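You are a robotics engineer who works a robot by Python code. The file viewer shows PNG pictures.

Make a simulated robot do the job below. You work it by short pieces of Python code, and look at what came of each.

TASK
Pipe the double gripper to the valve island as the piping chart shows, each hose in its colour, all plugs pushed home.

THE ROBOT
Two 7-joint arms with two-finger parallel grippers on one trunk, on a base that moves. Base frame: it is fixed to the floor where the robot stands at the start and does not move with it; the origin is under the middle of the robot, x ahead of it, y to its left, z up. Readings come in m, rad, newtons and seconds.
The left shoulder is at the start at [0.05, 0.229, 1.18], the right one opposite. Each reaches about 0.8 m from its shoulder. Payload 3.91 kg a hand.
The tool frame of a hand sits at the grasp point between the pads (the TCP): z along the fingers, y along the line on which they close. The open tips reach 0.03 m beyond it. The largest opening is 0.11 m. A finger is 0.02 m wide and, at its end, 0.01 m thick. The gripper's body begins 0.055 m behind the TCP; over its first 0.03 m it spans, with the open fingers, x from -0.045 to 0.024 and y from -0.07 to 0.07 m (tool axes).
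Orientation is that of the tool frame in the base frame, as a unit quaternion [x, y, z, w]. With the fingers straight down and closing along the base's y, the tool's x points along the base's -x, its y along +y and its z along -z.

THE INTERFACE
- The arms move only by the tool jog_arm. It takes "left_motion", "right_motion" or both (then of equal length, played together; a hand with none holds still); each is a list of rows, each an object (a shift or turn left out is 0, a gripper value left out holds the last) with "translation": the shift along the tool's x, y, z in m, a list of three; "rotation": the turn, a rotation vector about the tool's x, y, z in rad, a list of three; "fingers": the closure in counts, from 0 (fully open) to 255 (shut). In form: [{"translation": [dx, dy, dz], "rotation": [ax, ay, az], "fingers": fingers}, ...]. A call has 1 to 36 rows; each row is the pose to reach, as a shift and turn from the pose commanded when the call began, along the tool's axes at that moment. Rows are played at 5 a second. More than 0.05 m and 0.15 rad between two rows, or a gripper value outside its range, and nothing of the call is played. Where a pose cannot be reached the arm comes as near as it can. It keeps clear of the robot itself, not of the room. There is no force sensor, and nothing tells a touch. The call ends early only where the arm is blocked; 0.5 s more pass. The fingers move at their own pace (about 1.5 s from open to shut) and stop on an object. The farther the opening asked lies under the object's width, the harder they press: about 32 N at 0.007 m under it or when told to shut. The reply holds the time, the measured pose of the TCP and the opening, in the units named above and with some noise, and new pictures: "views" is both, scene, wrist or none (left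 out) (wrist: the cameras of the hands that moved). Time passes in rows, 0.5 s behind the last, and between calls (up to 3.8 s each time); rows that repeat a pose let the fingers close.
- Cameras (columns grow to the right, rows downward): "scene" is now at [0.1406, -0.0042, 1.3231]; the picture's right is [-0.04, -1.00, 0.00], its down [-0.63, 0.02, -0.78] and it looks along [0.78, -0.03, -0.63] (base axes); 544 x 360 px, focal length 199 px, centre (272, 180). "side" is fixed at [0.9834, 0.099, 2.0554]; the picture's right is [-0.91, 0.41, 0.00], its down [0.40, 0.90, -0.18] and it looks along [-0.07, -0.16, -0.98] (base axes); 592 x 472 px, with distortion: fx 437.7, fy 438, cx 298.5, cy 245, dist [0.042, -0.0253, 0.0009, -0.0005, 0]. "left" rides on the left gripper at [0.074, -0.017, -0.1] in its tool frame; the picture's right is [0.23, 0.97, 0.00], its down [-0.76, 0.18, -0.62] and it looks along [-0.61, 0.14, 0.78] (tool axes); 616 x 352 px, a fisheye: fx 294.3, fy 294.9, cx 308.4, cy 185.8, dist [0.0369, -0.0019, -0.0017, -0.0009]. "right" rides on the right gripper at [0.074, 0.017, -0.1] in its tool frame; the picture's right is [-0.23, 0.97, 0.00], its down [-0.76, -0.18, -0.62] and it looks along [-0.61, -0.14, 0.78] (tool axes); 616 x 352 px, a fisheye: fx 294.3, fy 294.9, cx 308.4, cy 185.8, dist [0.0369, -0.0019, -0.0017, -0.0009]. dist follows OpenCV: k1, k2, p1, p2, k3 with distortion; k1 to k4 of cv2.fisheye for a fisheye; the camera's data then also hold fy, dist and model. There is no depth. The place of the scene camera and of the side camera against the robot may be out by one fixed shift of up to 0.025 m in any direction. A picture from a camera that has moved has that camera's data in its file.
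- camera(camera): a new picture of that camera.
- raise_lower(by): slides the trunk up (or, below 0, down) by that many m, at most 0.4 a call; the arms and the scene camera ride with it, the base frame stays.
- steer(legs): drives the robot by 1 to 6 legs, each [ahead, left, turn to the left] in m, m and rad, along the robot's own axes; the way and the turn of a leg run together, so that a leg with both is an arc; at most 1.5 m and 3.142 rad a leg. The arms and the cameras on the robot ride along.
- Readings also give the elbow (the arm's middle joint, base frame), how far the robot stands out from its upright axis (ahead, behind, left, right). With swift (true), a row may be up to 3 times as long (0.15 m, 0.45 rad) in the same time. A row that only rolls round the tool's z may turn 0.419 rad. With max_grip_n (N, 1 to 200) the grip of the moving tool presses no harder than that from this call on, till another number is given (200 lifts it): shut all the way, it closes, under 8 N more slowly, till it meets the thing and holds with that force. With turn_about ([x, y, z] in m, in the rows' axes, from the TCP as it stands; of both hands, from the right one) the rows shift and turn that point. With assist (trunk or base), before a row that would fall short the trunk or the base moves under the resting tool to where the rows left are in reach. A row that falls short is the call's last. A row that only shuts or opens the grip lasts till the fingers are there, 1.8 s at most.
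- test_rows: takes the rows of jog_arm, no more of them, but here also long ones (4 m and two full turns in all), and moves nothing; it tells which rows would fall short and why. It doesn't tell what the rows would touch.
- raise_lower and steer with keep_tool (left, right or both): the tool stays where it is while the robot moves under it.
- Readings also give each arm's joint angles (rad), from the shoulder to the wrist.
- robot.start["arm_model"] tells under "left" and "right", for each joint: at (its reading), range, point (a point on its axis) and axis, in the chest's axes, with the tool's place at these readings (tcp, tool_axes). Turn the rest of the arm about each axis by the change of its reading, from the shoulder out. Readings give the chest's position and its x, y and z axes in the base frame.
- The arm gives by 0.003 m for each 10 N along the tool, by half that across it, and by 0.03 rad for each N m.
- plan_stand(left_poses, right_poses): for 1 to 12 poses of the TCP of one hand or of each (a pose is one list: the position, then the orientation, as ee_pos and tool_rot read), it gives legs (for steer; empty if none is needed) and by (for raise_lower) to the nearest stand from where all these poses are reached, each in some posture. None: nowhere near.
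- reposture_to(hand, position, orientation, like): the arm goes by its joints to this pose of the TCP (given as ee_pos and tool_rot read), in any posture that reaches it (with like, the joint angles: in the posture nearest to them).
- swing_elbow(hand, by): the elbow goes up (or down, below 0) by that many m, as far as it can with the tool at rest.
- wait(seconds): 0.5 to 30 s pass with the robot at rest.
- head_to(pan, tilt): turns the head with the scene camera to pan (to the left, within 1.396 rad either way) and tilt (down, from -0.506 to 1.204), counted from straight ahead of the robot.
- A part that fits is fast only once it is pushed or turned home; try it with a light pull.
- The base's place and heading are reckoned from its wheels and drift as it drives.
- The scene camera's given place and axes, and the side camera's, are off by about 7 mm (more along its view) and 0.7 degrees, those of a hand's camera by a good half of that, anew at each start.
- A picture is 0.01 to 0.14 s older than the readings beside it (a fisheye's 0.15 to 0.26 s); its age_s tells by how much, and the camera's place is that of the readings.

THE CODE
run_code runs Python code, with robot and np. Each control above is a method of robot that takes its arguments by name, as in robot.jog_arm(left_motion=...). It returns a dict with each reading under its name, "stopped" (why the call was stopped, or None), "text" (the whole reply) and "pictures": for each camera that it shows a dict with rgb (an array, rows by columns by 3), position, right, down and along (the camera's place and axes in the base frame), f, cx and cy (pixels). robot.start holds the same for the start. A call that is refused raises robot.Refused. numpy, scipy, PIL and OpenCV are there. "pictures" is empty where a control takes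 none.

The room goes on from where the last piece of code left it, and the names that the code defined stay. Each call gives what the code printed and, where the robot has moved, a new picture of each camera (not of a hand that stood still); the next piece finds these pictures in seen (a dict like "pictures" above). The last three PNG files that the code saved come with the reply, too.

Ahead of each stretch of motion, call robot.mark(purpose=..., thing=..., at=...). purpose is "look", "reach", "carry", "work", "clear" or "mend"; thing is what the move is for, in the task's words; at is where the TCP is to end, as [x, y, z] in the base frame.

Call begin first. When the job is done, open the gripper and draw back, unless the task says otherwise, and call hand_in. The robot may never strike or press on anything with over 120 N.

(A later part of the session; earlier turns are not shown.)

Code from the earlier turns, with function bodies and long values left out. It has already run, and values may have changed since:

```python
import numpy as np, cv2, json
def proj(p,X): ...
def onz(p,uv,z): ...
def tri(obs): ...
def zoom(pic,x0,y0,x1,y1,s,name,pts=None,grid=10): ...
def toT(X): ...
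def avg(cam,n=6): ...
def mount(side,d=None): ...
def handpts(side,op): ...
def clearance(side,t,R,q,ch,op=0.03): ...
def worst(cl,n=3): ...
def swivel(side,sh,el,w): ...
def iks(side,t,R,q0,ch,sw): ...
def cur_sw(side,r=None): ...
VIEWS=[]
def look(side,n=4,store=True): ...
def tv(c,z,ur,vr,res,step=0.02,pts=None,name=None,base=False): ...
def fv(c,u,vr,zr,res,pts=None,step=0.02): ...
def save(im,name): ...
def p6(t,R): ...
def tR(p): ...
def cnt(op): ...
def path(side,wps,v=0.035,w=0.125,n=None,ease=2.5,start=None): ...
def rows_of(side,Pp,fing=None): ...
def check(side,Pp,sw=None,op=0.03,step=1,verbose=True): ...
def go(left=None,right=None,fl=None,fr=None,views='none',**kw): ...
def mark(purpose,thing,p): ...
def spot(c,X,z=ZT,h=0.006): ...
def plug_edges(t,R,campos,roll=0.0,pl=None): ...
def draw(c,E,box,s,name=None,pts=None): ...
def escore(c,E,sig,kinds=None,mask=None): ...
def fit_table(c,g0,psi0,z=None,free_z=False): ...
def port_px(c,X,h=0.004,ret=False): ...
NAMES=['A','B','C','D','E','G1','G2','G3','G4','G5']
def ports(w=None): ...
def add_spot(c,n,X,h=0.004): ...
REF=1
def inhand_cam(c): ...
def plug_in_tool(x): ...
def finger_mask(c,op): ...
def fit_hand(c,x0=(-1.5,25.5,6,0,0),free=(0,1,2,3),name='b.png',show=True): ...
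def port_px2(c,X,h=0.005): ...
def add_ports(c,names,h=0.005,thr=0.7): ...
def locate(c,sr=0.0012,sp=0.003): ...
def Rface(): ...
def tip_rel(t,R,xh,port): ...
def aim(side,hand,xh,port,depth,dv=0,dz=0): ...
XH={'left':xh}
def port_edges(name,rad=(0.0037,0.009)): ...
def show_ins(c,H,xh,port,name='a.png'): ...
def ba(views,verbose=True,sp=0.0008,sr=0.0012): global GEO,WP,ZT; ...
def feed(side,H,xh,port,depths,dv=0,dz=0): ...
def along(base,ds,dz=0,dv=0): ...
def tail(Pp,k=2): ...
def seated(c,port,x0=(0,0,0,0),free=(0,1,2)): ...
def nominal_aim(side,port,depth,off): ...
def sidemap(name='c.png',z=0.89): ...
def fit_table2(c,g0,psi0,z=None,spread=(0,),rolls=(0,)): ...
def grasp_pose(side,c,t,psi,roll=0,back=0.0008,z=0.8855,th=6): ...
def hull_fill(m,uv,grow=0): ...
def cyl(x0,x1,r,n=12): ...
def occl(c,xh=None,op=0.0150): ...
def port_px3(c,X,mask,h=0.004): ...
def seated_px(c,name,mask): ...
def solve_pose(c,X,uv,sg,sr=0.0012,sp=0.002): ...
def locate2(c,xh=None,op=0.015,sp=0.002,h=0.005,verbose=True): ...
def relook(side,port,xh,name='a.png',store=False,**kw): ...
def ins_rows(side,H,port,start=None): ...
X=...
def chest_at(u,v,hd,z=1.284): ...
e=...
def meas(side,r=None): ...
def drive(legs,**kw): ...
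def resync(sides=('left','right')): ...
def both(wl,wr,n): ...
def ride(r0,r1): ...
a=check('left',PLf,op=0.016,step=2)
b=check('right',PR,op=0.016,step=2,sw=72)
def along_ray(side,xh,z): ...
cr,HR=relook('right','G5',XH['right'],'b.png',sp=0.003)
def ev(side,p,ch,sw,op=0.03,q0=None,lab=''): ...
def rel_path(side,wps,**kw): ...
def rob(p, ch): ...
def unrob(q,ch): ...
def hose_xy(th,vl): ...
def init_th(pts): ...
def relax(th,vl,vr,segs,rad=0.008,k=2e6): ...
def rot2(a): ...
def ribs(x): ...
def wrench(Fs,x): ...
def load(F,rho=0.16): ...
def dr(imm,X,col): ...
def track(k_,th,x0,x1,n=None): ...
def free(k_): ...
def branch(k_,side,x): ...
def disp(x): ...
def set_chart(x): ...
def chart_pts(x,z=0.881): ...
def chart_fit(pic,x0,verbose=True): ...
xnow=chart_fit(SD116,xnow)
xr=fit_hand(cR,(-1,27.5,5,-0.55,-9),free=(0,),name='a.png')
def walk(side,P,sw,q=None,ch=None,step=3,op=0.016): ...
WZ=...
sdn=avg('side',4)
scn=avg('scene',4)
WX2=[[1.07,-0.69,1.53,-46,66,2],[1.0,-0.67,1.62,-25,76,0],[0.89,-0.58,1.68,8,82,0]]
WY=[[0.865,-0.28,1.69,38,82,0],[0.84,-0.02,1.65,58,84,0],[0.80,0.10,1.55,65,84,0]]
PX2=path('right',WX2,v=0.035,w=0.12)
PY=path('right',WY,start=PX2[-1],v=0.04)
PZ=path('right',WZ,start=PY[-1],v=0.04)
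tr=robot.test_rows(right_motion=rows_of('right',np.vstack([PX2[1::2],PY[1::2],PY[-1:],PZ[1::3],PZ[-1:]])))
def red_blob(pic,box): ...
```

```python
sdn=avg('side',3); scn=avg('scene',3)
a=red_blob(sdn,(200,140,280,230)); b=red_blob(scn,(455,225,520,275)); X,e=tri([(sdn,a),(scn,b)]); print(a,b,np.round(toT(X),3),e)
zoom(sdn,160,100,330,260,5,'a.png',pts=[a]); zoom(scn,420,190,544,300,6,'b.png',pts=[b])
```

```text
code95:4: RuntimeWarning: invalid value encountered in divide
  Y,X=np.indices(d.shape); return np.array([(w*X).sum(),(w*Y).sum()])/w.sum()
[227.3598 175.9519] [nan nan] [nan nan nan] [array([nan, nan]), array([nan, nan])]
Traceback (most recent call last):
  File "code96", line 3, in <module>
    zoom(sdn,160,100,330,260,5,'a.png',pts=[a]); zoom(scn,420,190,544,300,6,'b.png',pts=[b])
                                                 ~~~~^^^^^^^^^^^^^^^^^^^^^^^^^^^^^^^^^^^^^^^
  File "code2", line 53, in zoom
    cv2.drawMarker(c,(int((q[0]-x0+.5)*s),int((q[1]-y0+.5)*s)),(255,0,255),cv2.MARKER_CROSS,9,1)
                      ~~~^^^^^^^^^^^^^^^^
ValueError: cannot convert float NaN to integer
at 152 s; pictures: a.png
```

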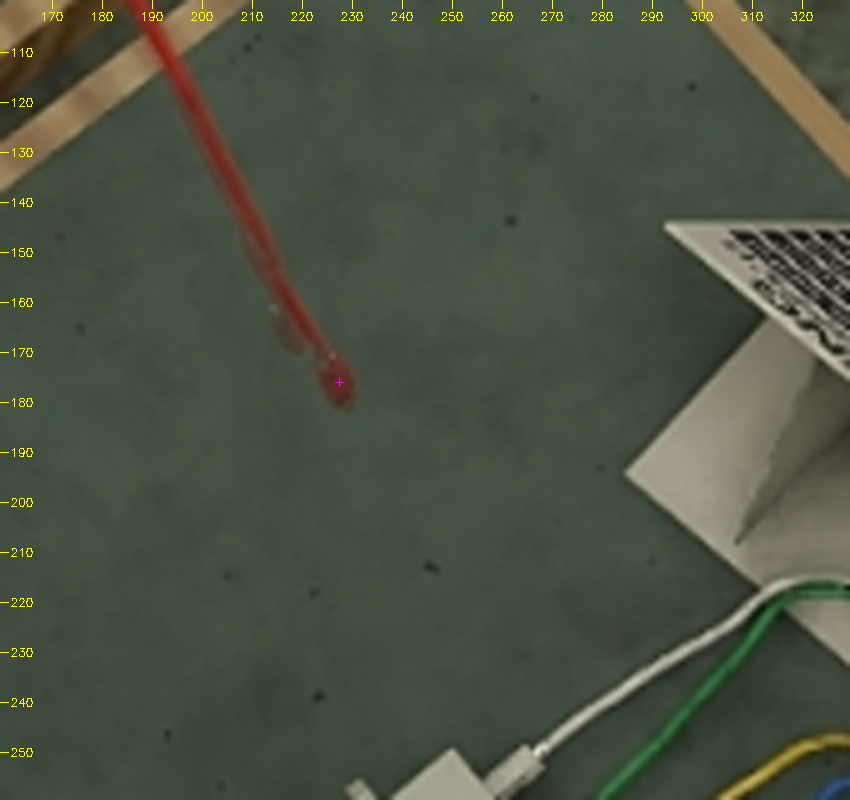

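```python
for i in range(8):
    p=robot.camera(camera='side')['pictures']['side']; a=red_blob(p,(195,145,280,230)); print(np.round(a,1),np.round(toT(onz(p,a,1.04)),3))
chart_fit(p,xnow)
```

```text
[220.5 168.2] [ 0.87  -0.593  1.04 ]
[221.2 169. ] [ 0.87  -0.591  1.04 ]
[221.2 169. ] [ 0.87  -0.591  1.04 ]
[221.3 169. ] [ 0.87 -0.59  1.04]
[221.2 169. ] [ 0.87  -0.591  1.04 ]
[221.3 169. ] [ 0.87 -0.59  1.04]
[221.3 169. ] [ 0.87 -0.59  1.04]
[221.3 169. ] [ 0.87 -0.59  1.04]
chart shift mm [-67.4 -12.9] turn 14.06 n 104 disp [0.069 0.076 0.07 ]
at 156 s; pictures: none, as the robot has not moved
```

```python
WY=[[0.865,-0.32,1.685,33,82,0],[0.845,-0.07,1.665,55,84,0],[0.77,0.10,1.585,68,86,0]]
WZ1=[[0.775,0.085,1.535,62,84,2],[0.815,-0.05,1.46,18,72,12],[0.86,-0.19,1.33,-32,50,13]]
WZ2=[[0.88,-0.245,1.12,-46,22,4],[0.882,-0.254,1.0,-27,9,0],[0.882,-0.254,0.945,1,5,0]]
PY=path('right',WY,n=24,ease=7); PZ1=path('right',WZ1,start=PY[-1],v=0.035,w=0.135,ease=2); PZ2=path('right',WZ2,start=PZ1[-1],v=0.035)
print(len(PY),len(PZ1),len(PZ2),np.linalg.norm(np.diff([tR(p)[0] for p in PY],axis=0),axis=1).max())
print(robot.test_rows(right_motion=rows_of('right',PY))['text'])
tr=robot.test_rows(right_motion=rows_of('right',np.vstack([PY[1::2],PZ1[1::2],PZ1[-1:],PZ2[1::2],PZ2[-1:]]))); print(tr['text'])
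q=walk('right',PY,110,step=6); q=walk('right',PZ1,85,q,step=4); q=walk('right',PZ2,80,q,step=3)
if 'every row' in tr['text']:
    mark('carry','red hose',PZ1[-1]); r=go(right=PY); print(r['right_joint angles'])
    p=robot.camera(camera='side')['pictures']['side']; a=red_blob(p,(380,300,560,460)); print(np.round(a,1),np.round(toT(onz(p,a,0.945)),3))
```

```text
24 16 17 0.04096238809076835
every row is in reach
every row is in reach
 [ 0.89  -0.577  1.68   8.304 82.     0.   ] sw 110 e 0.0024 upper-chart 0.201, fing-wall 0.338, fore-chart 0.344 q [ 2.97  1.08 -1.58  1.59 -2.17  1.87 -2.61]
 [ 0.875 -0.431  1.685 22.58  82.     0.   ] sw 110 e 0.0000 upper-chart 0.201, fing-wall 0.349, fore-chart 0.351 q [ 2.9   0.91 -1.68  1.56 -1.95  1.64 -2.4 ]
 [ 0.856 -0.178  1.678 45.852 82.864  0.   ] sw 110 e 0.0000 upper-chart 0.184, fore-chart 0.279, fing-wall 0.357 q [ 2.24  0.48 -1.07  1.25 -2.24  1.45 -2.5 ]
 [ 0.804  0.044  1.621 63.976 85.267  0.   ] sw 110 e 0.0000 upper-chart 0.179, fore-chart 0.248, upper-gripper 0.377 q [ 2.07  0.04 -1.02  0.75 -2.28  0.95 -2.66]
 [ 0.77   0.1    1.585 68.    86.     0.   ] sw 110 e 0.0000 upper-chart 0.179, fore-chart 0.232, cam-chart 0.361 q [ 2.01 -0.09 -1.02  0.64 -2.31  0.82 -2.66]
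 [ 0.771  0.098  1.576 67.233 85.727  0.286] sw 85 e 0.0000 upper-chart 0.185, fore-chart 0.256, cam-chart 0.353 q [ 2.12 -0.02 -1.43  0.7  -2.04  0.73 -2.48]
 [ 0.791  0.03   1.496 43.887 79.207  7.352] sw 85 e 0.0000 upper-chart 0.171, fore-chart 0.233, cam-chart 0.284 q [ 2.03  0.13 -1.41  1.17 -2.45  1.28 -1.89]
 [ 0.819 -0.063  1.451 13.559 70.466 12.162] sw 85 e 0.0000 upper-chart 0.167, fore-chart 0.227, cam-chart 0.260 q [ 2.01  0.14 -1.41  1.27 -2.5   1.82 -1.62]
 [  0.847  -0.149   1.374 -16.971  57.561  12.903] sw 85 e 0.0008 upper-chart 0.178, cam-chart 0.220, body-chart 0.247 q [ 2.14  0.2  -1.76  1.28 -2.02  2.01 -1.15]
 [  0.86  -0.19   1.33 -32.    50.    13.  ] sw 85 e 0.0009 upper-chart 0.178, cam-chart 0.202, body-chart 0.217 q [ 2.18  0.25 -1.91  1.3  -1.78  2.01 -0.91]
 [  0.861  -0.192   1.324 -33.189  49.096  12.704] sw 80 e 0.0007 upper-chart 0.177, cam-chart 0.199, body-chart 0.213 q [ 2.17  0.26 -1.92  1.3  -1.76  2.01 -0.89]
 [  0.872  -0.22    1.24  -43.417  37.202   8.836] sw 80 e 0.0002 upper-chart 0.151, body-chart 0.162, cam-chart 0.163 q [ 1.99  0.41 -1.81  1.37 -1.72  2.01 -0.72]
 [  0.879  -0.242   1.141 -45.986  24.559   4.804] sw 80 e 0.0000 fing-gripper 0.092, body-chart 0.117, upper-chart 0.124 q [ 1.82  0.59 -1.76  1.49 -1.69  1.83 -0.67]
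 [  0.882  -0.252   1.042 -37.034  13.179   1.036] sw 80 e 0.0000 body-gripper 0.070, fing-gripper 0.085, cam-chart 0.101 q [ 1.67  0.72 -1.8   1.53 -1.68  1.54 -0.86]
 [  0.882  -0.254   0.973 -17.869   6.907   0.   ] sw 80 e 0.0000 fing-gripper 0.045, body-gripper 0.067, wrist-gripper 0.076 q [ 1.52  0.76 -1.8   1.5  -1.71  1.34 -1.23]
 [ 0.882 -0.254  0.946 -0.357  5.011  0.   ] sw 80 e 0.0000 fing-gripper 0.048, body-gripper 0.067, body-valve 0.070 q [ 1.46  0.77 -1.79  1.48 -1.72  1.26 -1.56]
 [ 0.882 -0.254  0.945  1.     5.     0.   ] sw 80 e 0.0000 fing-gripper 0.047, body-gripper 0.067, body-valve 0.070 q [ 1.46  0.77 -1.79  1.48 -1.72  1.26 -1.59]
right t 161.5 cmd [ 0.77   0.1    1.585 68.    86.     0.   ] err mm/deg [-0.6  2.  -1.4 -0.2  0.2 -0.1] open 0.0143 sw 90 elb [ 0.677 -0.353  1.44 ]
chest z 1.282
[2.105, -0.066, -1.339, 0.618, -2.054, 0.726, -2.578]
[530.9 388.7] [0.642 0.291 0.945]
at 162 s; pictures: scene, right, side
```

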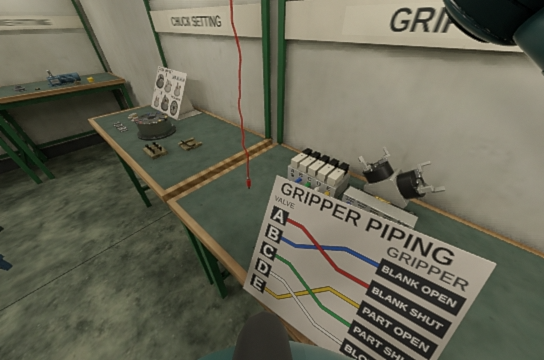

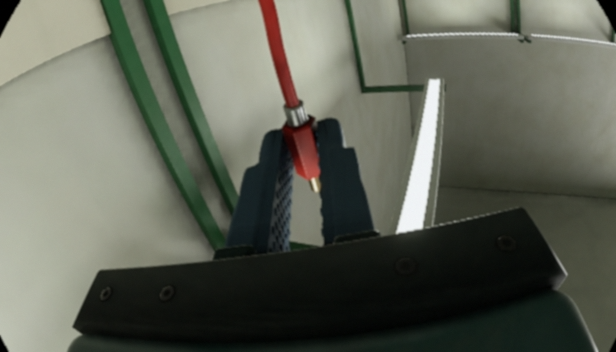

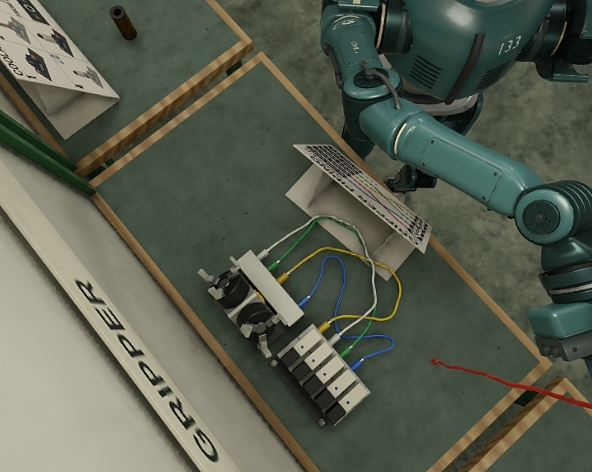

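```python
WZ1=[[0.775,0.085,1.54,62,84,2],[0.815,-0.05,1.46,22,71,10],[0.86,-0.19,1.32,-22,48,11],[0.878,-0.24,1.17,-38,27,5]]
PZ1=path('right',WZ1,v=0.035,w=0.135,ease=2)
tr=robot.test_rows(right_motion=rows_of('right',PZ1)); print(len(PZ1),tr['text'])
q=walk('right',PZ1,85,step=4)
if 'every row' in tr['text']:
    mark('carry','red hose',PZ1[-1]); r=go(right=PZ1); print(r['right_joint angles'])
```

```text
20 every row is in reach
 [ 0.771  0.098  1.577 67.133 85.709  0.327] sw 85 e 0.0000 upper-chart 0.185, fore-chart 0.256, cam-chart 0.353 q [ 2.12 -0.02 -1.43  0.7  -2.04  0.73 -2.48]
 [ 0.793  0.026  1.498 43.824 78.435  6.705] sw 85 e 0.0000 upper-chart 0.171, fore-chart 0.236, cam-chart 0.286 q [ 2.04  0.14 -1.41  1.18 -2.43  1.29 -1.91]
 [ 0.822 -0.073  1.442 14.867 68.087 10.266] sw 85 e 0.0000 upper-chart 0.166, fore-chart 0.229, cam-chart 0.255 q [ 2.02  0.19 -1.41  1.32 -2.44  1.82 -1.64]
 [  0.851  -0.164   1.358 -13.706  54.034  10.936] sw 85 e 0.0005 upper-chart 0.171, cam-chart 0.211, body-chart 0.240 q [ 2.11  0.3  -1.69  1.39 -2.03  2.01 -1.18]
 [  0.872  -0.225   1.236 -33.042  35.967   8.444] sw 85 e 0.0001 upper-chart 0.141, cam-chart 0.153, body-chart 0.160 q [ 1.92  0.51 -1.67  1.51 -1.84  2.01 -0.85]
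 [  0.878  -0.24    1.17  -38.     27.      5.   ] sw 85 e 0.0000 fing-gripper 0.109, upper-chart 0.122, cam-chart 0.128 q [ 1.79  0.6  -1.64  1.53 -1.78  1.91 -0.8 ]
right t 167.6 cmd [  0.878  -0.24    1.17  -38.     27.      5.   ] err mm/deg [1.1 0.6 0.5 0.  0.1 0.1] open 0.0143 sw 66 elb [ 0.801 -0.49   1.403]
chest z 1.2805
[2.054, 0.532, -2.03, 1.522, -1.539, 1.682, -0.777]
at 168 s; pictures: scene, right, side
```

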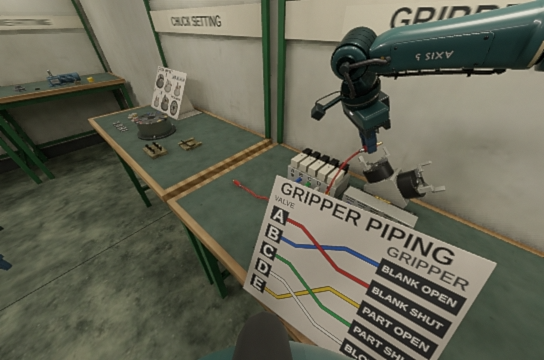

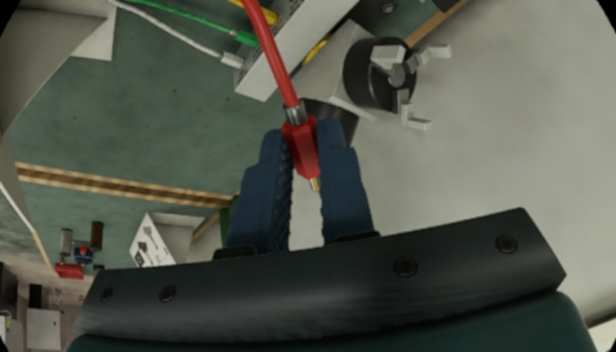

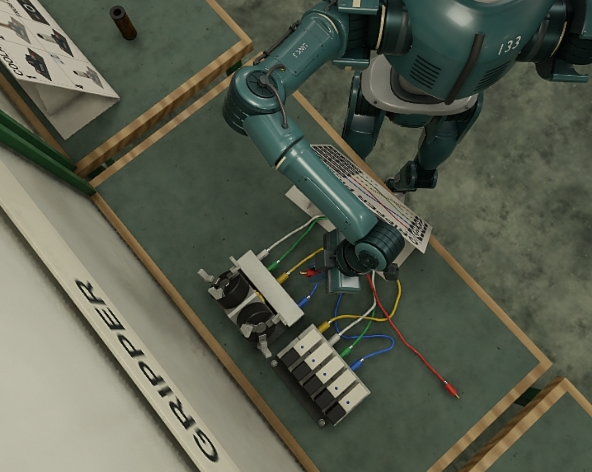

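```python
PZ2=tail(path('right',[[0.883,-0.25,1.07,-12,13,2],[0.886,-0.254,0.985,0,6,0],[0.888,-0.254,0.945,1,5,0]],v=0.033,w=0.13))
check('right',PZ2,op=0.016)
mark('carry','red hose plug to BLANK SHUT',PZ2[-1]); r=go(right=PZ2)
cR=look('right',store=False)
xr2=fit_hand(cR,XH['right'],free=(0,),name='b.png')
pp=ports()[NAMES.index('G2')]; print(pp,proj(cR,pp))
zoom(cR,150,40,480,260,4,'a.png',pts=proj(cR,ports()[5:]))
```

```text
right rows 13 sw 66 ikerr 0.0000 fing-gripper 0.042, body-gripper 0.061, wrist-gripper 0.066, body-valve 0.066 q [ 1.67  0.71 -2.12  1.46 -1.53  1.1  -1.6 ]
right t 170.6 cmd [ 0.888 -0.254  0.945  1.     5.     0.   ] err mm/deg [ 0.2  0.7  0.6 -0.2 -0.  -0.1] open 0.0143 sw 69 elb [ 0.833 -0.524  1.282]
chest z 1.2805
in hand [-0.61 27.5   5.   -0.55 -9.  ] score 49.4 tip [-29.5   -0.55  30.03]
[ 0.9403 -0.263   0.9206] [307.4932 189.5283]
at 171 s; pictures: scene, right, side, b.png, a.png
```

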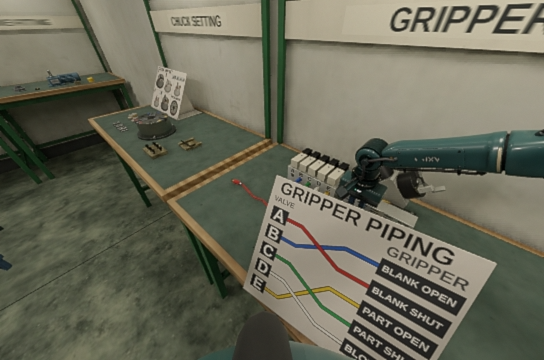

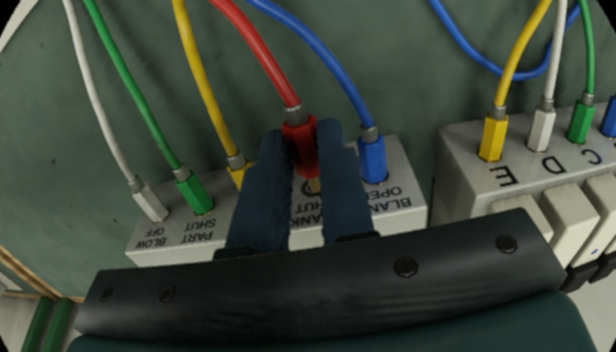

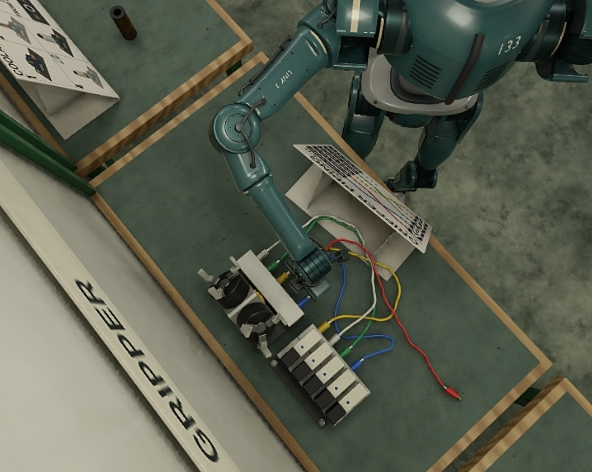

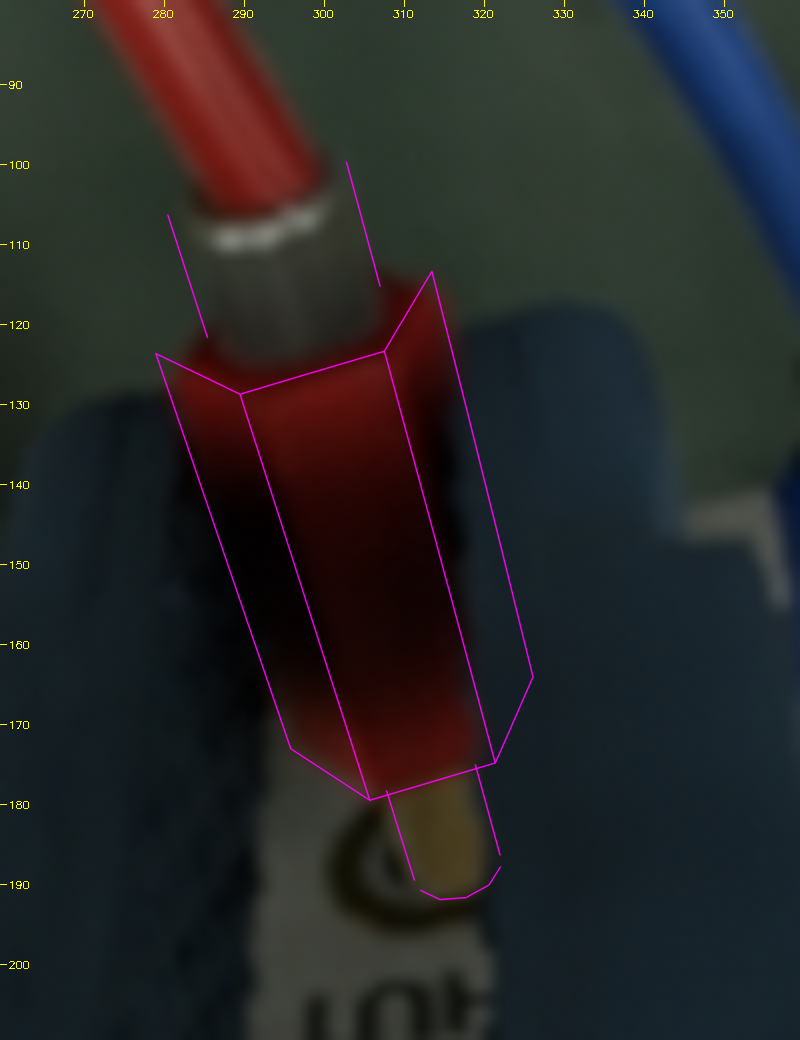

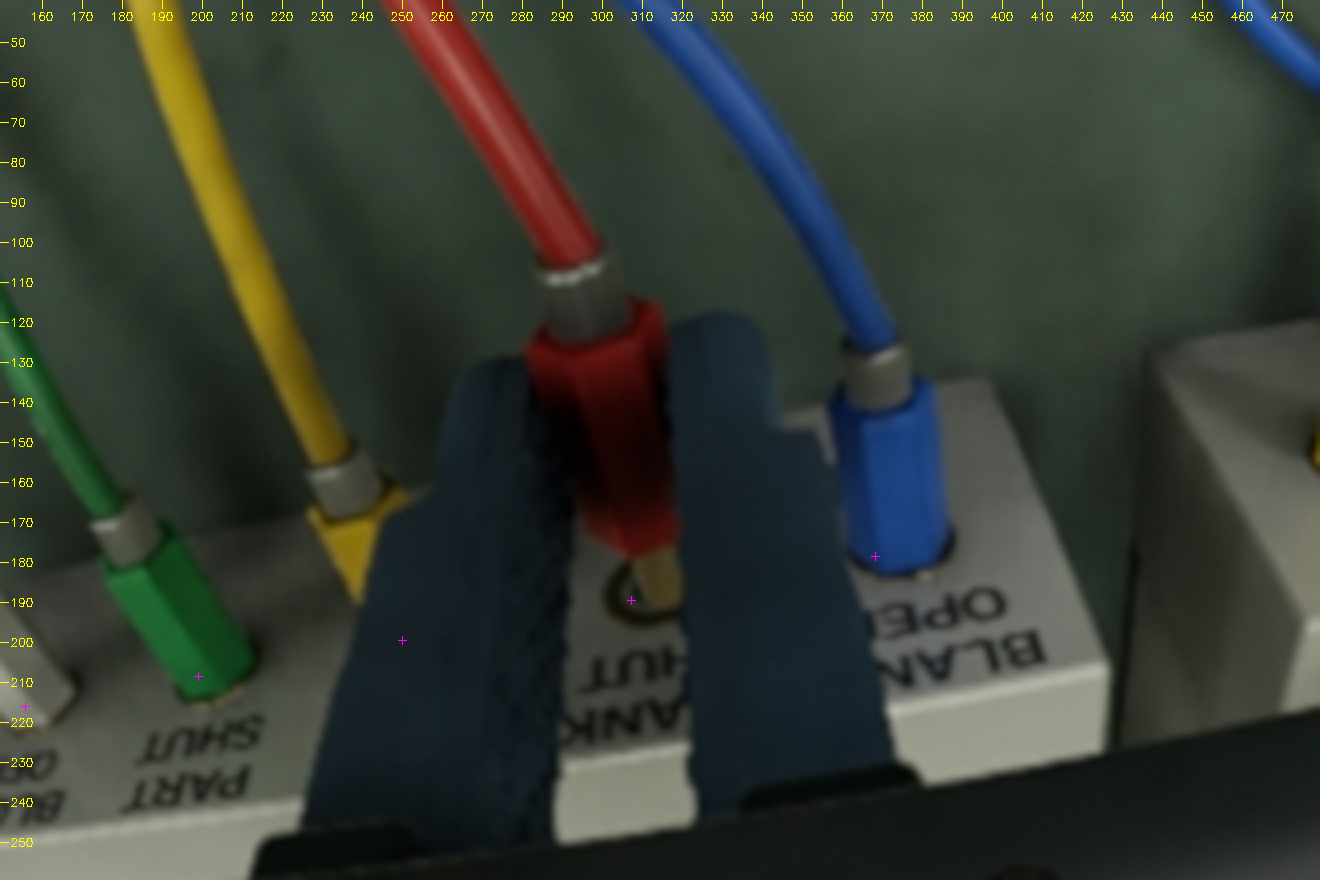

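```python
XH['right']=xr.copy(); XH['right'][0]=(xr[0]+xr2[0])/2
cR,HR=relook('right','G2',XH['right'],'a.png',sp=0.005)
chart_fit(avg('side',3),xnow)
```

```text
landmarks {'C*': (0.5, -0.2), 'D*': (-0.4, 2.2), 'E*': (-0.3, 1.5), 'G2~': (0.1, -0.1), 'G4*': (-0.1, -0.8), 'G5*': (-0.7, -0.6)} sd [0.43 0.27 0.45] true-cmd [ 1.83 -3.88  1.22 -0.35  0.01 -0.09]
tip rel. to G2 (depth,left,up) mm [-20.84   5.06  23.67] deg [0.17 0.01]
chart shift mm [-67.5 -12.9] turn 14.07 n 100 disp [0.069 0.076 0.07 ]
at 171 s; pictures: a.png
```

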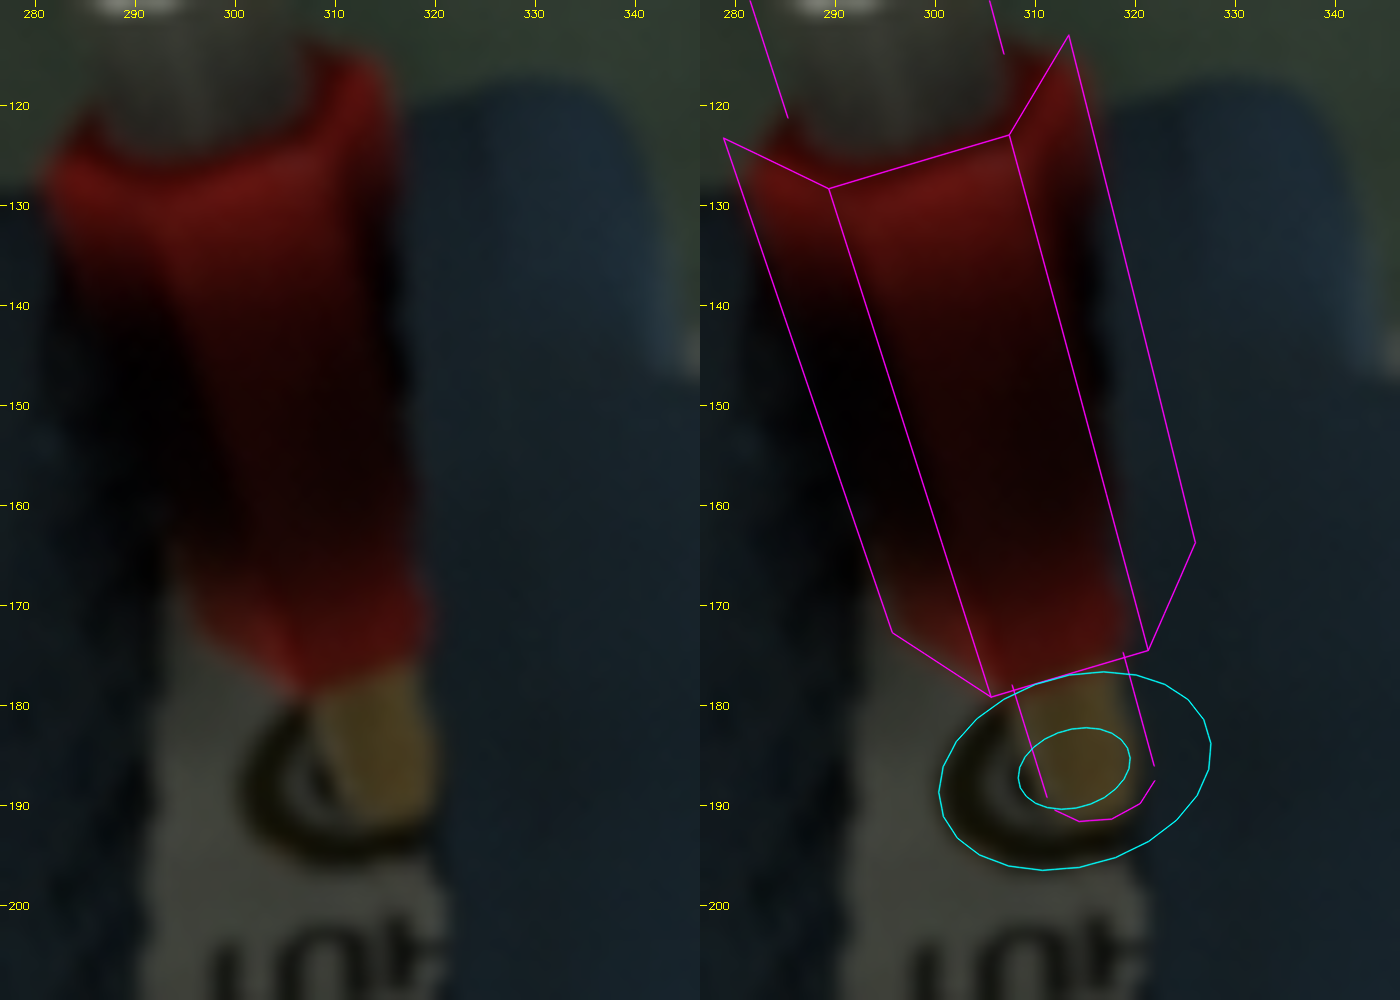

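```python
solve_pose.__defaults__=(np.array([0.0012,0.0012,0.02]),0.002)
cR,HR=relook('right','G2',XH['right'],'a.png',sp=0.005)
cq=look('right',n=8,store=False)
for x0 in([-0.4,27.5,5,-0.55,-9],[0.3,26.3,5,-0.55,-9],[-1.2,28.7,5,-0.55,-9]): fit_hand(cq,x0,free=(0,1),show=False)
fit_hand(cq,[-0.4,27.5,5,-0.55,-9],free=(0,1,3,4),name='b.png')
for k in ['c','cR2','cR7','cr','qR','cprev']:
    v_=globals()[k]; print(k,v_.get('side'),v_.get('t'))
vs=[c_ for c_ in VIEWS if c_.get('side')=='right']; print([c_.get('t') for c_ in vs])
```

```text
landmarks {'C*': (0.8, -1.6), 'D*': (-0.3, 0.9), 'E*': (-0.4, 0.6), 'G2~': (0.0, -0.1), 'G4*': (0.1, -0.2), 'G5*': (-0.1, 0.1)} sd [0.42 0.35 0.44] true-cmd [ 1.75 -3.46  1.34 -0.74  0.01 -0.11]
tip rel. to G2 (depth,left,up) mm [-20.92   5.29  23.8 ] deg [-0.22  0.01]
in hand [-0.9  27.93  5.   -0.55 -9.  ] score 50.0 tip [-29.79  -0.55  30.46]
in hand [-0.89 27.93  5.   -0.55 -9.  ] score 50.0 tip [-29.78  -0.55  30.46]
in hand [-0.91 27.94  5.   -0.55 -9.  ] score 50.0 tip [-29.8   -0.55  30.47]
in hand [ -5.61  44.06   5.   -10.78  -5.17] score 57.3 tip [-34.5  -10.78  46.59]
c right 89.8
cR2 right 5.9
cR7 right 29.0
cr right 107.7
qR right None
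cprev left 17.9
[None, 5.9, 29.0, 36.4, 41.7]
at 171 s; pictures: a.png, b.png
```

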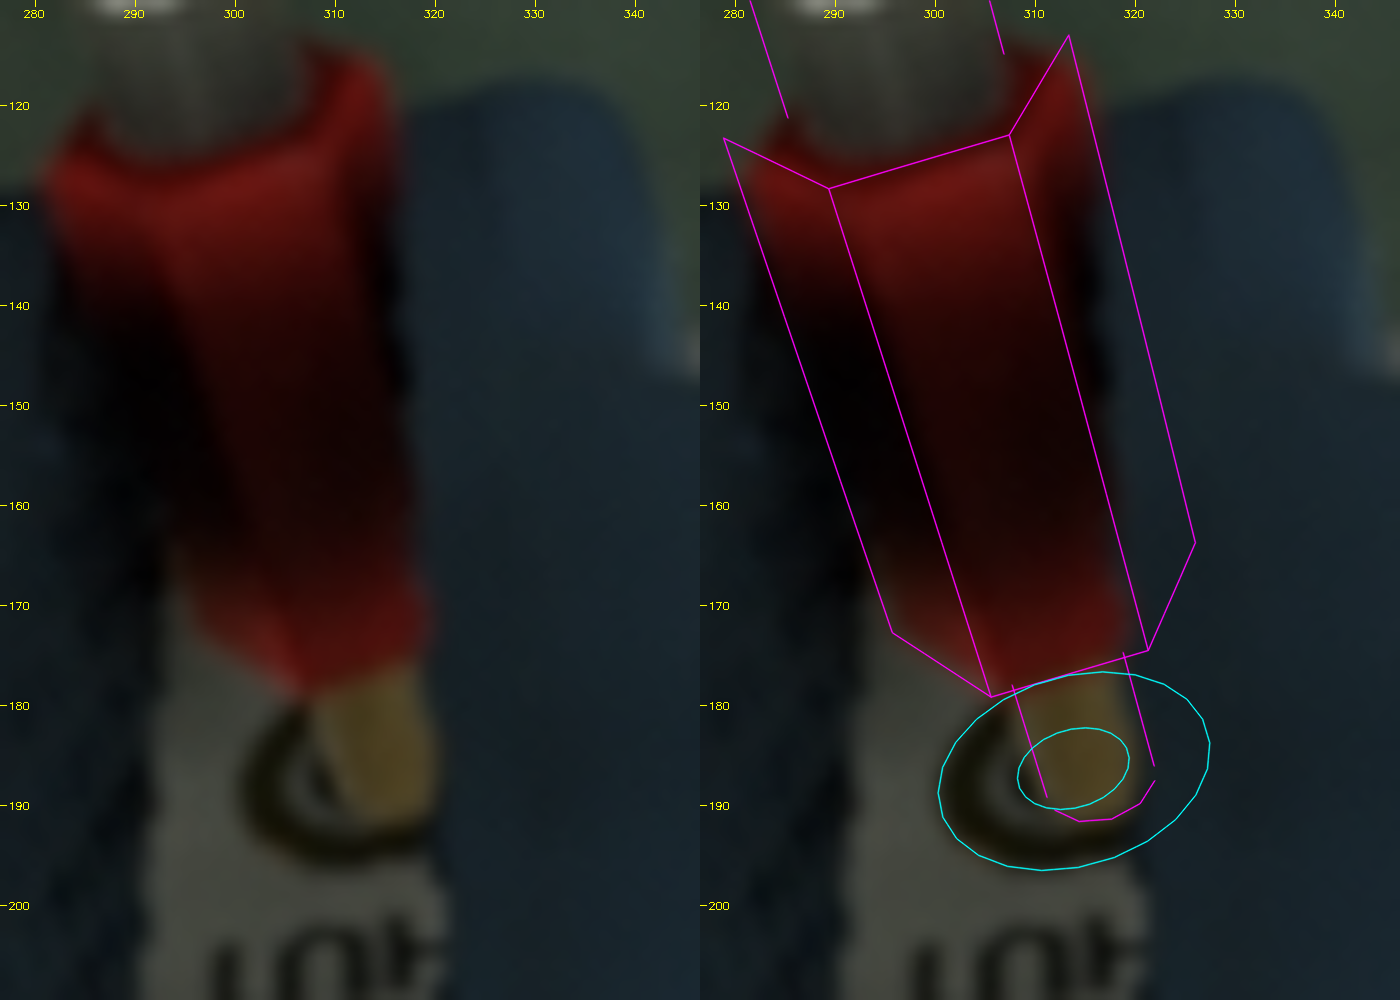

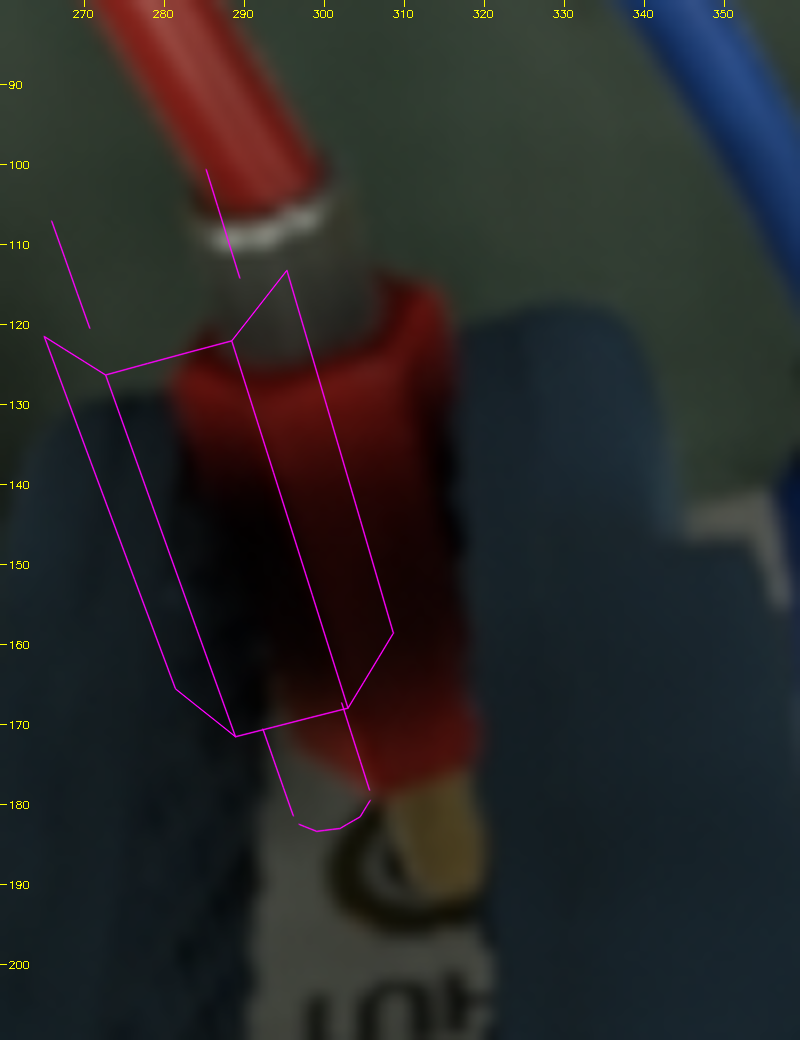

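```python
for c_ in [cr]+vs[3:]:
    print(c_.get('t')); fit_hand(c_,[-1.3,26.6,6,-0.55,0],free=(0,),show=False); fit_hand(c_,[-1.3,26.6,6,-0.55,0],free=(0,1),show=False)
```

```text
107.7
in hand [-1.37 26.6   6.   -0.55  0.  ] score 64.9 tip [-30.21  -0.55  29.63]
in hand [-1.44 26.7   6.   -0.55  0.  ] score 64.9 tip [-30.28  -0.55  29.74]
36.4
in hand [-2.09 26.6   6.   -0.55  0.  ] score 52.0 tip [-30.93  -0.55  29.63]
in hand [ 4.81 16.86  6.   -0.55  0.  ] score 46.4 tip [-24.03  -0.55  19.9 ]
41.7
in hand [-2.27 26.6   6.   -0.55  0.  ] score 46.0 tip [-31.11  -0.55  29.63]
in hand [ 5.06 16.52  6.   -0.55  0.  ] score 43.4 tip [-23.79  -0.55  19.55]
at 171 s; pictures: none, as the robot has not moved
```

```python
XH['right']=along_ray('right',XH['right'],27.7); XH['right'][3]=-0.55; print(XH['right'])
tgt=aim('right',HR,XH['right'],'G2',-0.0055); mid=aim('right',HR,XH['right'],'G2',-0.012,0,0.004)
P=tail(path('right',[mid,tgt],v=0.015))
mark('carry','red hose plug to BLANK SHUT',tgt); r=go(right=P)
off=p6(*HR)-np.array([0.888,-0.254,0.945,1,5,0])
cR,HR=relook('right','G2',XH['right'],'a.png',sp=0.005)
```

```text
[-0.5257 27.7     5.     -0.55   -9.    ]
right t 172.4 cmd [ 0.9033 -0.2593  0.9214  1.2151  4.9918  0.1101] err mm/deg [-1.2  1.3 -0.7  0.  -0.  -0.2] open 0.0143 sw 68 elb [ 0.833 -0.523  1.271]
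chest z 1.2805
landmarks {'D*': (0.3, 0.2), 'E*': (-0.6, -0.1), 'G1*': (0.5, -0.7), 'G2~': (-0.1, 0.2), 'G4*': (0.1, -0.2), 'G5*': (0.1, -0.1)} sd [0.36 0.25 0.38] true-cmd [ 1.61 -2.7   0.75 -0.65  0.03 -0.37]
tip rel. to G2 (depth,left,up) mm [-5.64  0.79 -0.57] deg [0.09 0.02]
at 172 s; pictures: scene, right, side, a.png
```

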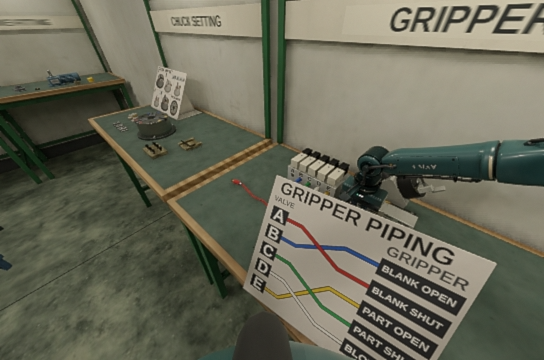

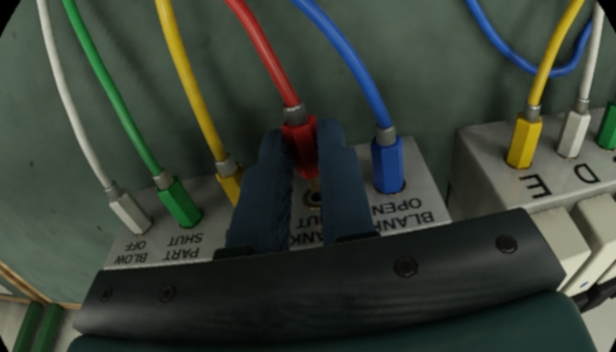

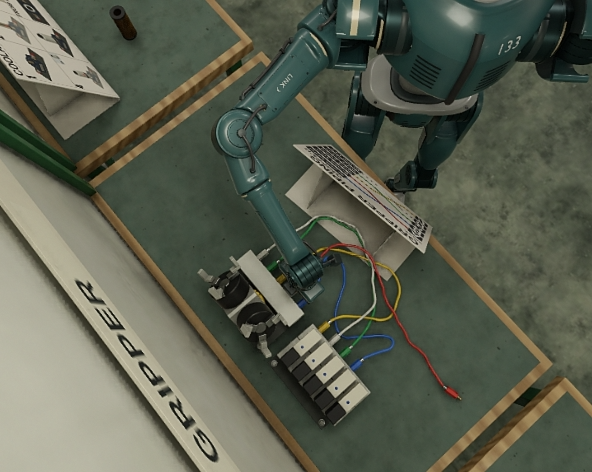

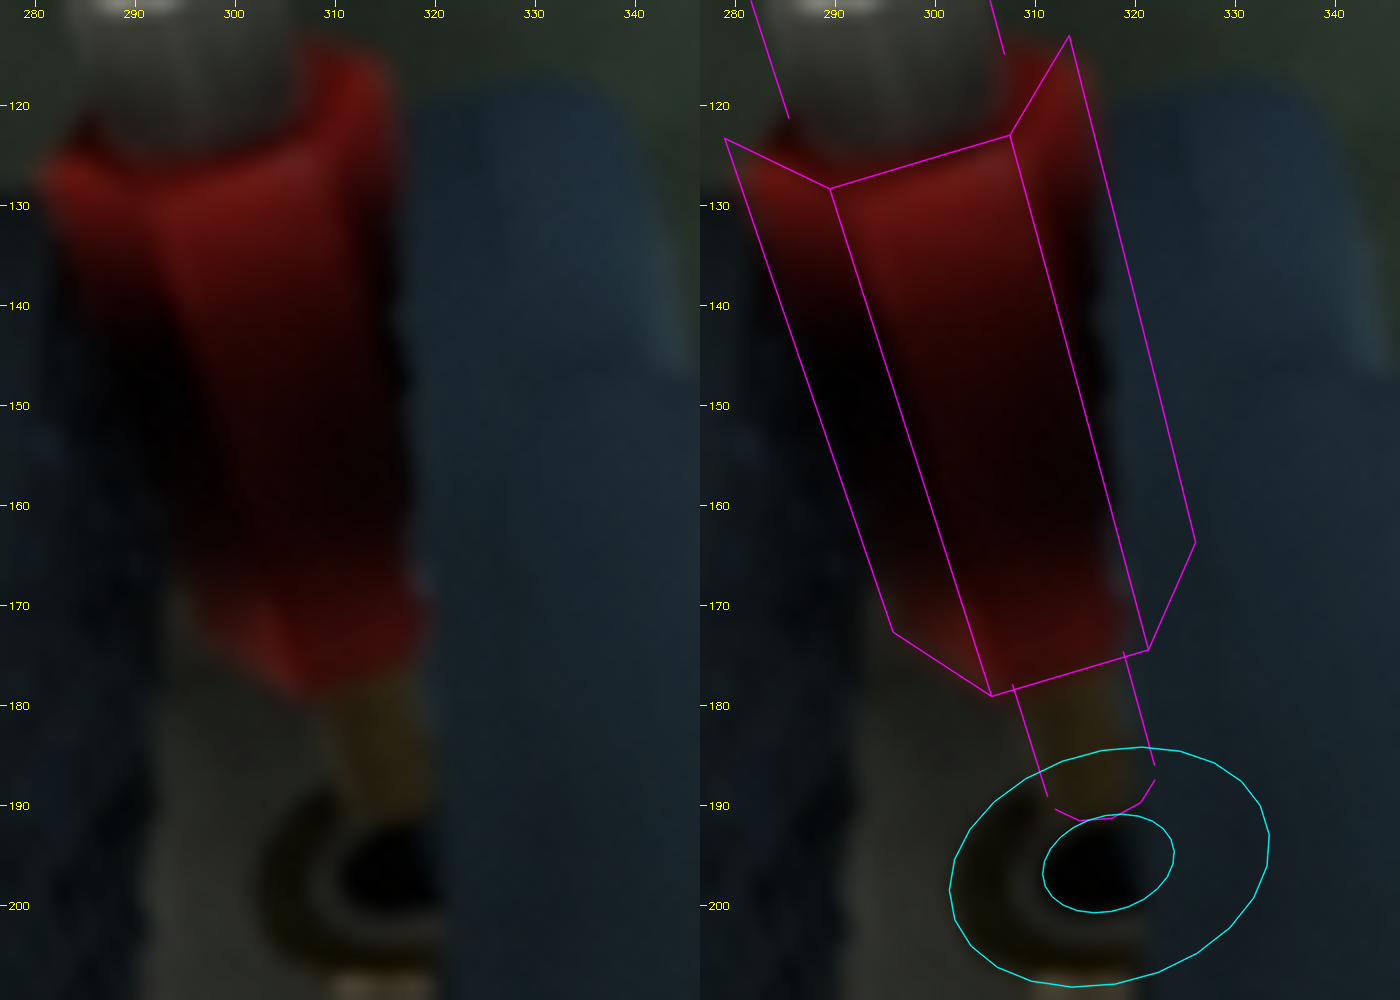

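```python
PRr=ins_rows('right',HR,'G2')
mark('work','red hose plug into BLANK SHUT',PRr[-1]); r=go(right=PRr)
cR,HR2=relook('right','G2',XH['right'],'a.png',sp=0.005)
fit_hand(look('right',store=False),XH['right'],free=(0,),show=False)
```

```text
right t 175.7 cmd [ 0.9202 -0.2599  0.922   1.1291  4.9685  0.3723] err mm/deg [2.  0.9 1.9 0.3 0.1 0.3] open 0.0143 sw 67 elb [ 0.833 -0.524  1.269]
chest z 1.2817
landmarks {'D*': (1.6, 0.3), 'E*': (-0.9, 0.9), 'G1*': (0.3, -3.0), 'G3*': (-0.9, 0.4), 'G4*': (-0.4, -2.3), 'G5*': (3.6, 0.8)} sd [0.51 0.37 0.64] true-cmd [ 0.51  1.11  6.83 -1.37  0.19  0.28]
tip rel. to G2 (depth,left,up) mm [10.13  3.47  6.17] deg [-0.72  0.16]
in hand [-0.32 27.7   5.   -0.55 -9.  ] score 47.4 tip [-29.21  -0.55  30.23]
at 176 s; pictures: scene, right, side, a.png
```

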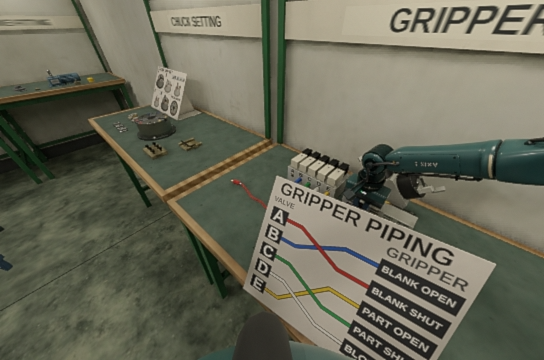

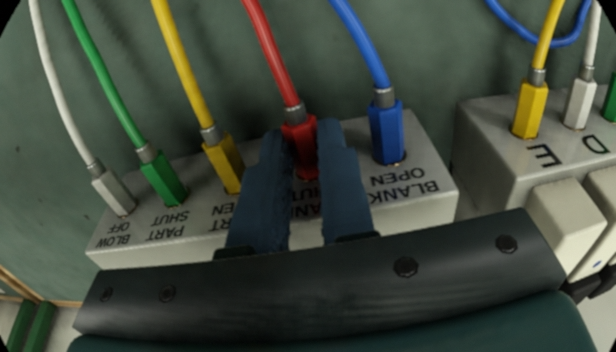

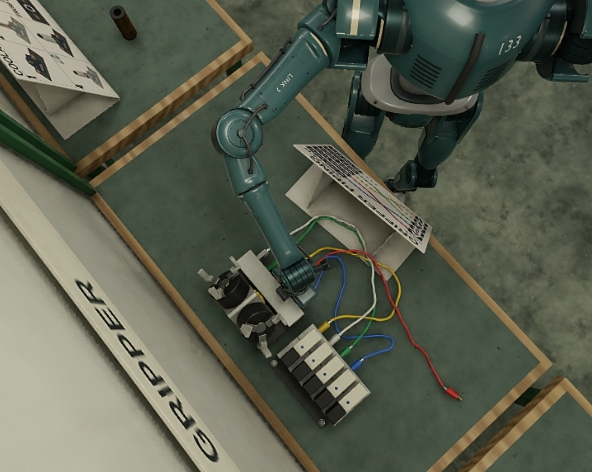

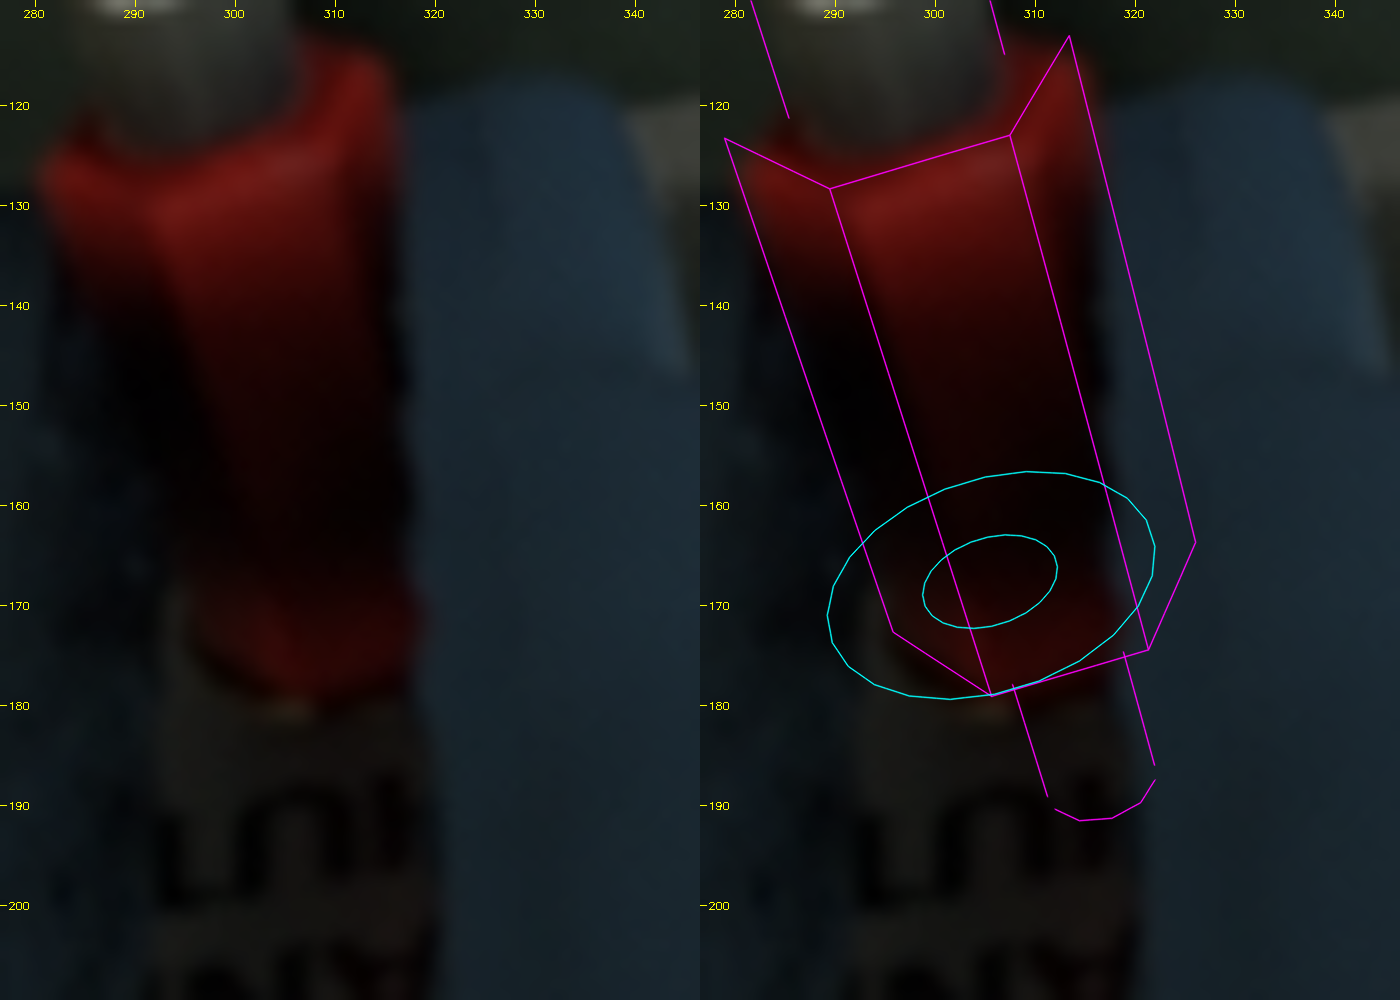

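```python
def relook2(side,port,xh,off,name='a.png',sp=0.002,n=4):
    c=look(side,n=n,store=False); c['stand']=REF; c['obs']={}
    t,R=tR(p6(*c['hand'])+off); tm,Rm=mount(side); c['hand']=(t,R); c['position']=t+R@tm; c['right'],c['down'],c['along']=(R@Rm).T
    H=locate2(c,xh,sp=sp); d,a=tip_rel(*H,xh,port); print('tip rel. to',port,'(depth,left,up) mm',np.round(d*1e3,2),'deg',np.round(a,2))
    if name: show_ins(c,H,xh,port,name)
    return c,H
offR=np.array([0.0022,-0.0038,0.0008,-0.6,0,0])
cR,HR2=relook2('right','G2',XH['right'],offR)
cR,HR2=relook2('right','G2',XH['right'],offR+[-0.001,0.0007,0,0,0,0],name=None)
zoom(cR,180,70,440,240,5,'b.png')
```

```text
landmarks {'D*': (0.1, 0.2), 'E*': (-0.8, 0.1), 'G1*': (0.2, -2.9), 'G3*': (1.2, 1.0), 'G4*': (-1.6, -1.6), 'G5*': (0.1, 1.1)} sd [0.41 0.37 0.47] true-cmd [ 3.33 -2.73  1.11 -0.65  0.19  0.25]
tip rel. to G2 (depth,left,up) mm [12.92 -0.02  0.44] deg [0.   0.16]
landmarks {'D*': (0.1, 0.2), 'E*': (-0.9, 0.1), 'G1*': (0.2, -3.0), 'G3*': (1.1, 1.0), 'G4*': (-1.6, -1.5), 'G5*': (0.1, 1.2)} sd [0.41 0.36 0.48] true-cmd [ 3.28 -2.7   1.1  -0.67  0.19  0.25]
tip rel. to G2 (depth,left,up) mm [12.88 -0.    0.43] deg [-0.02  0.16]
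at 176 s; pictures: a.png, b.png
```

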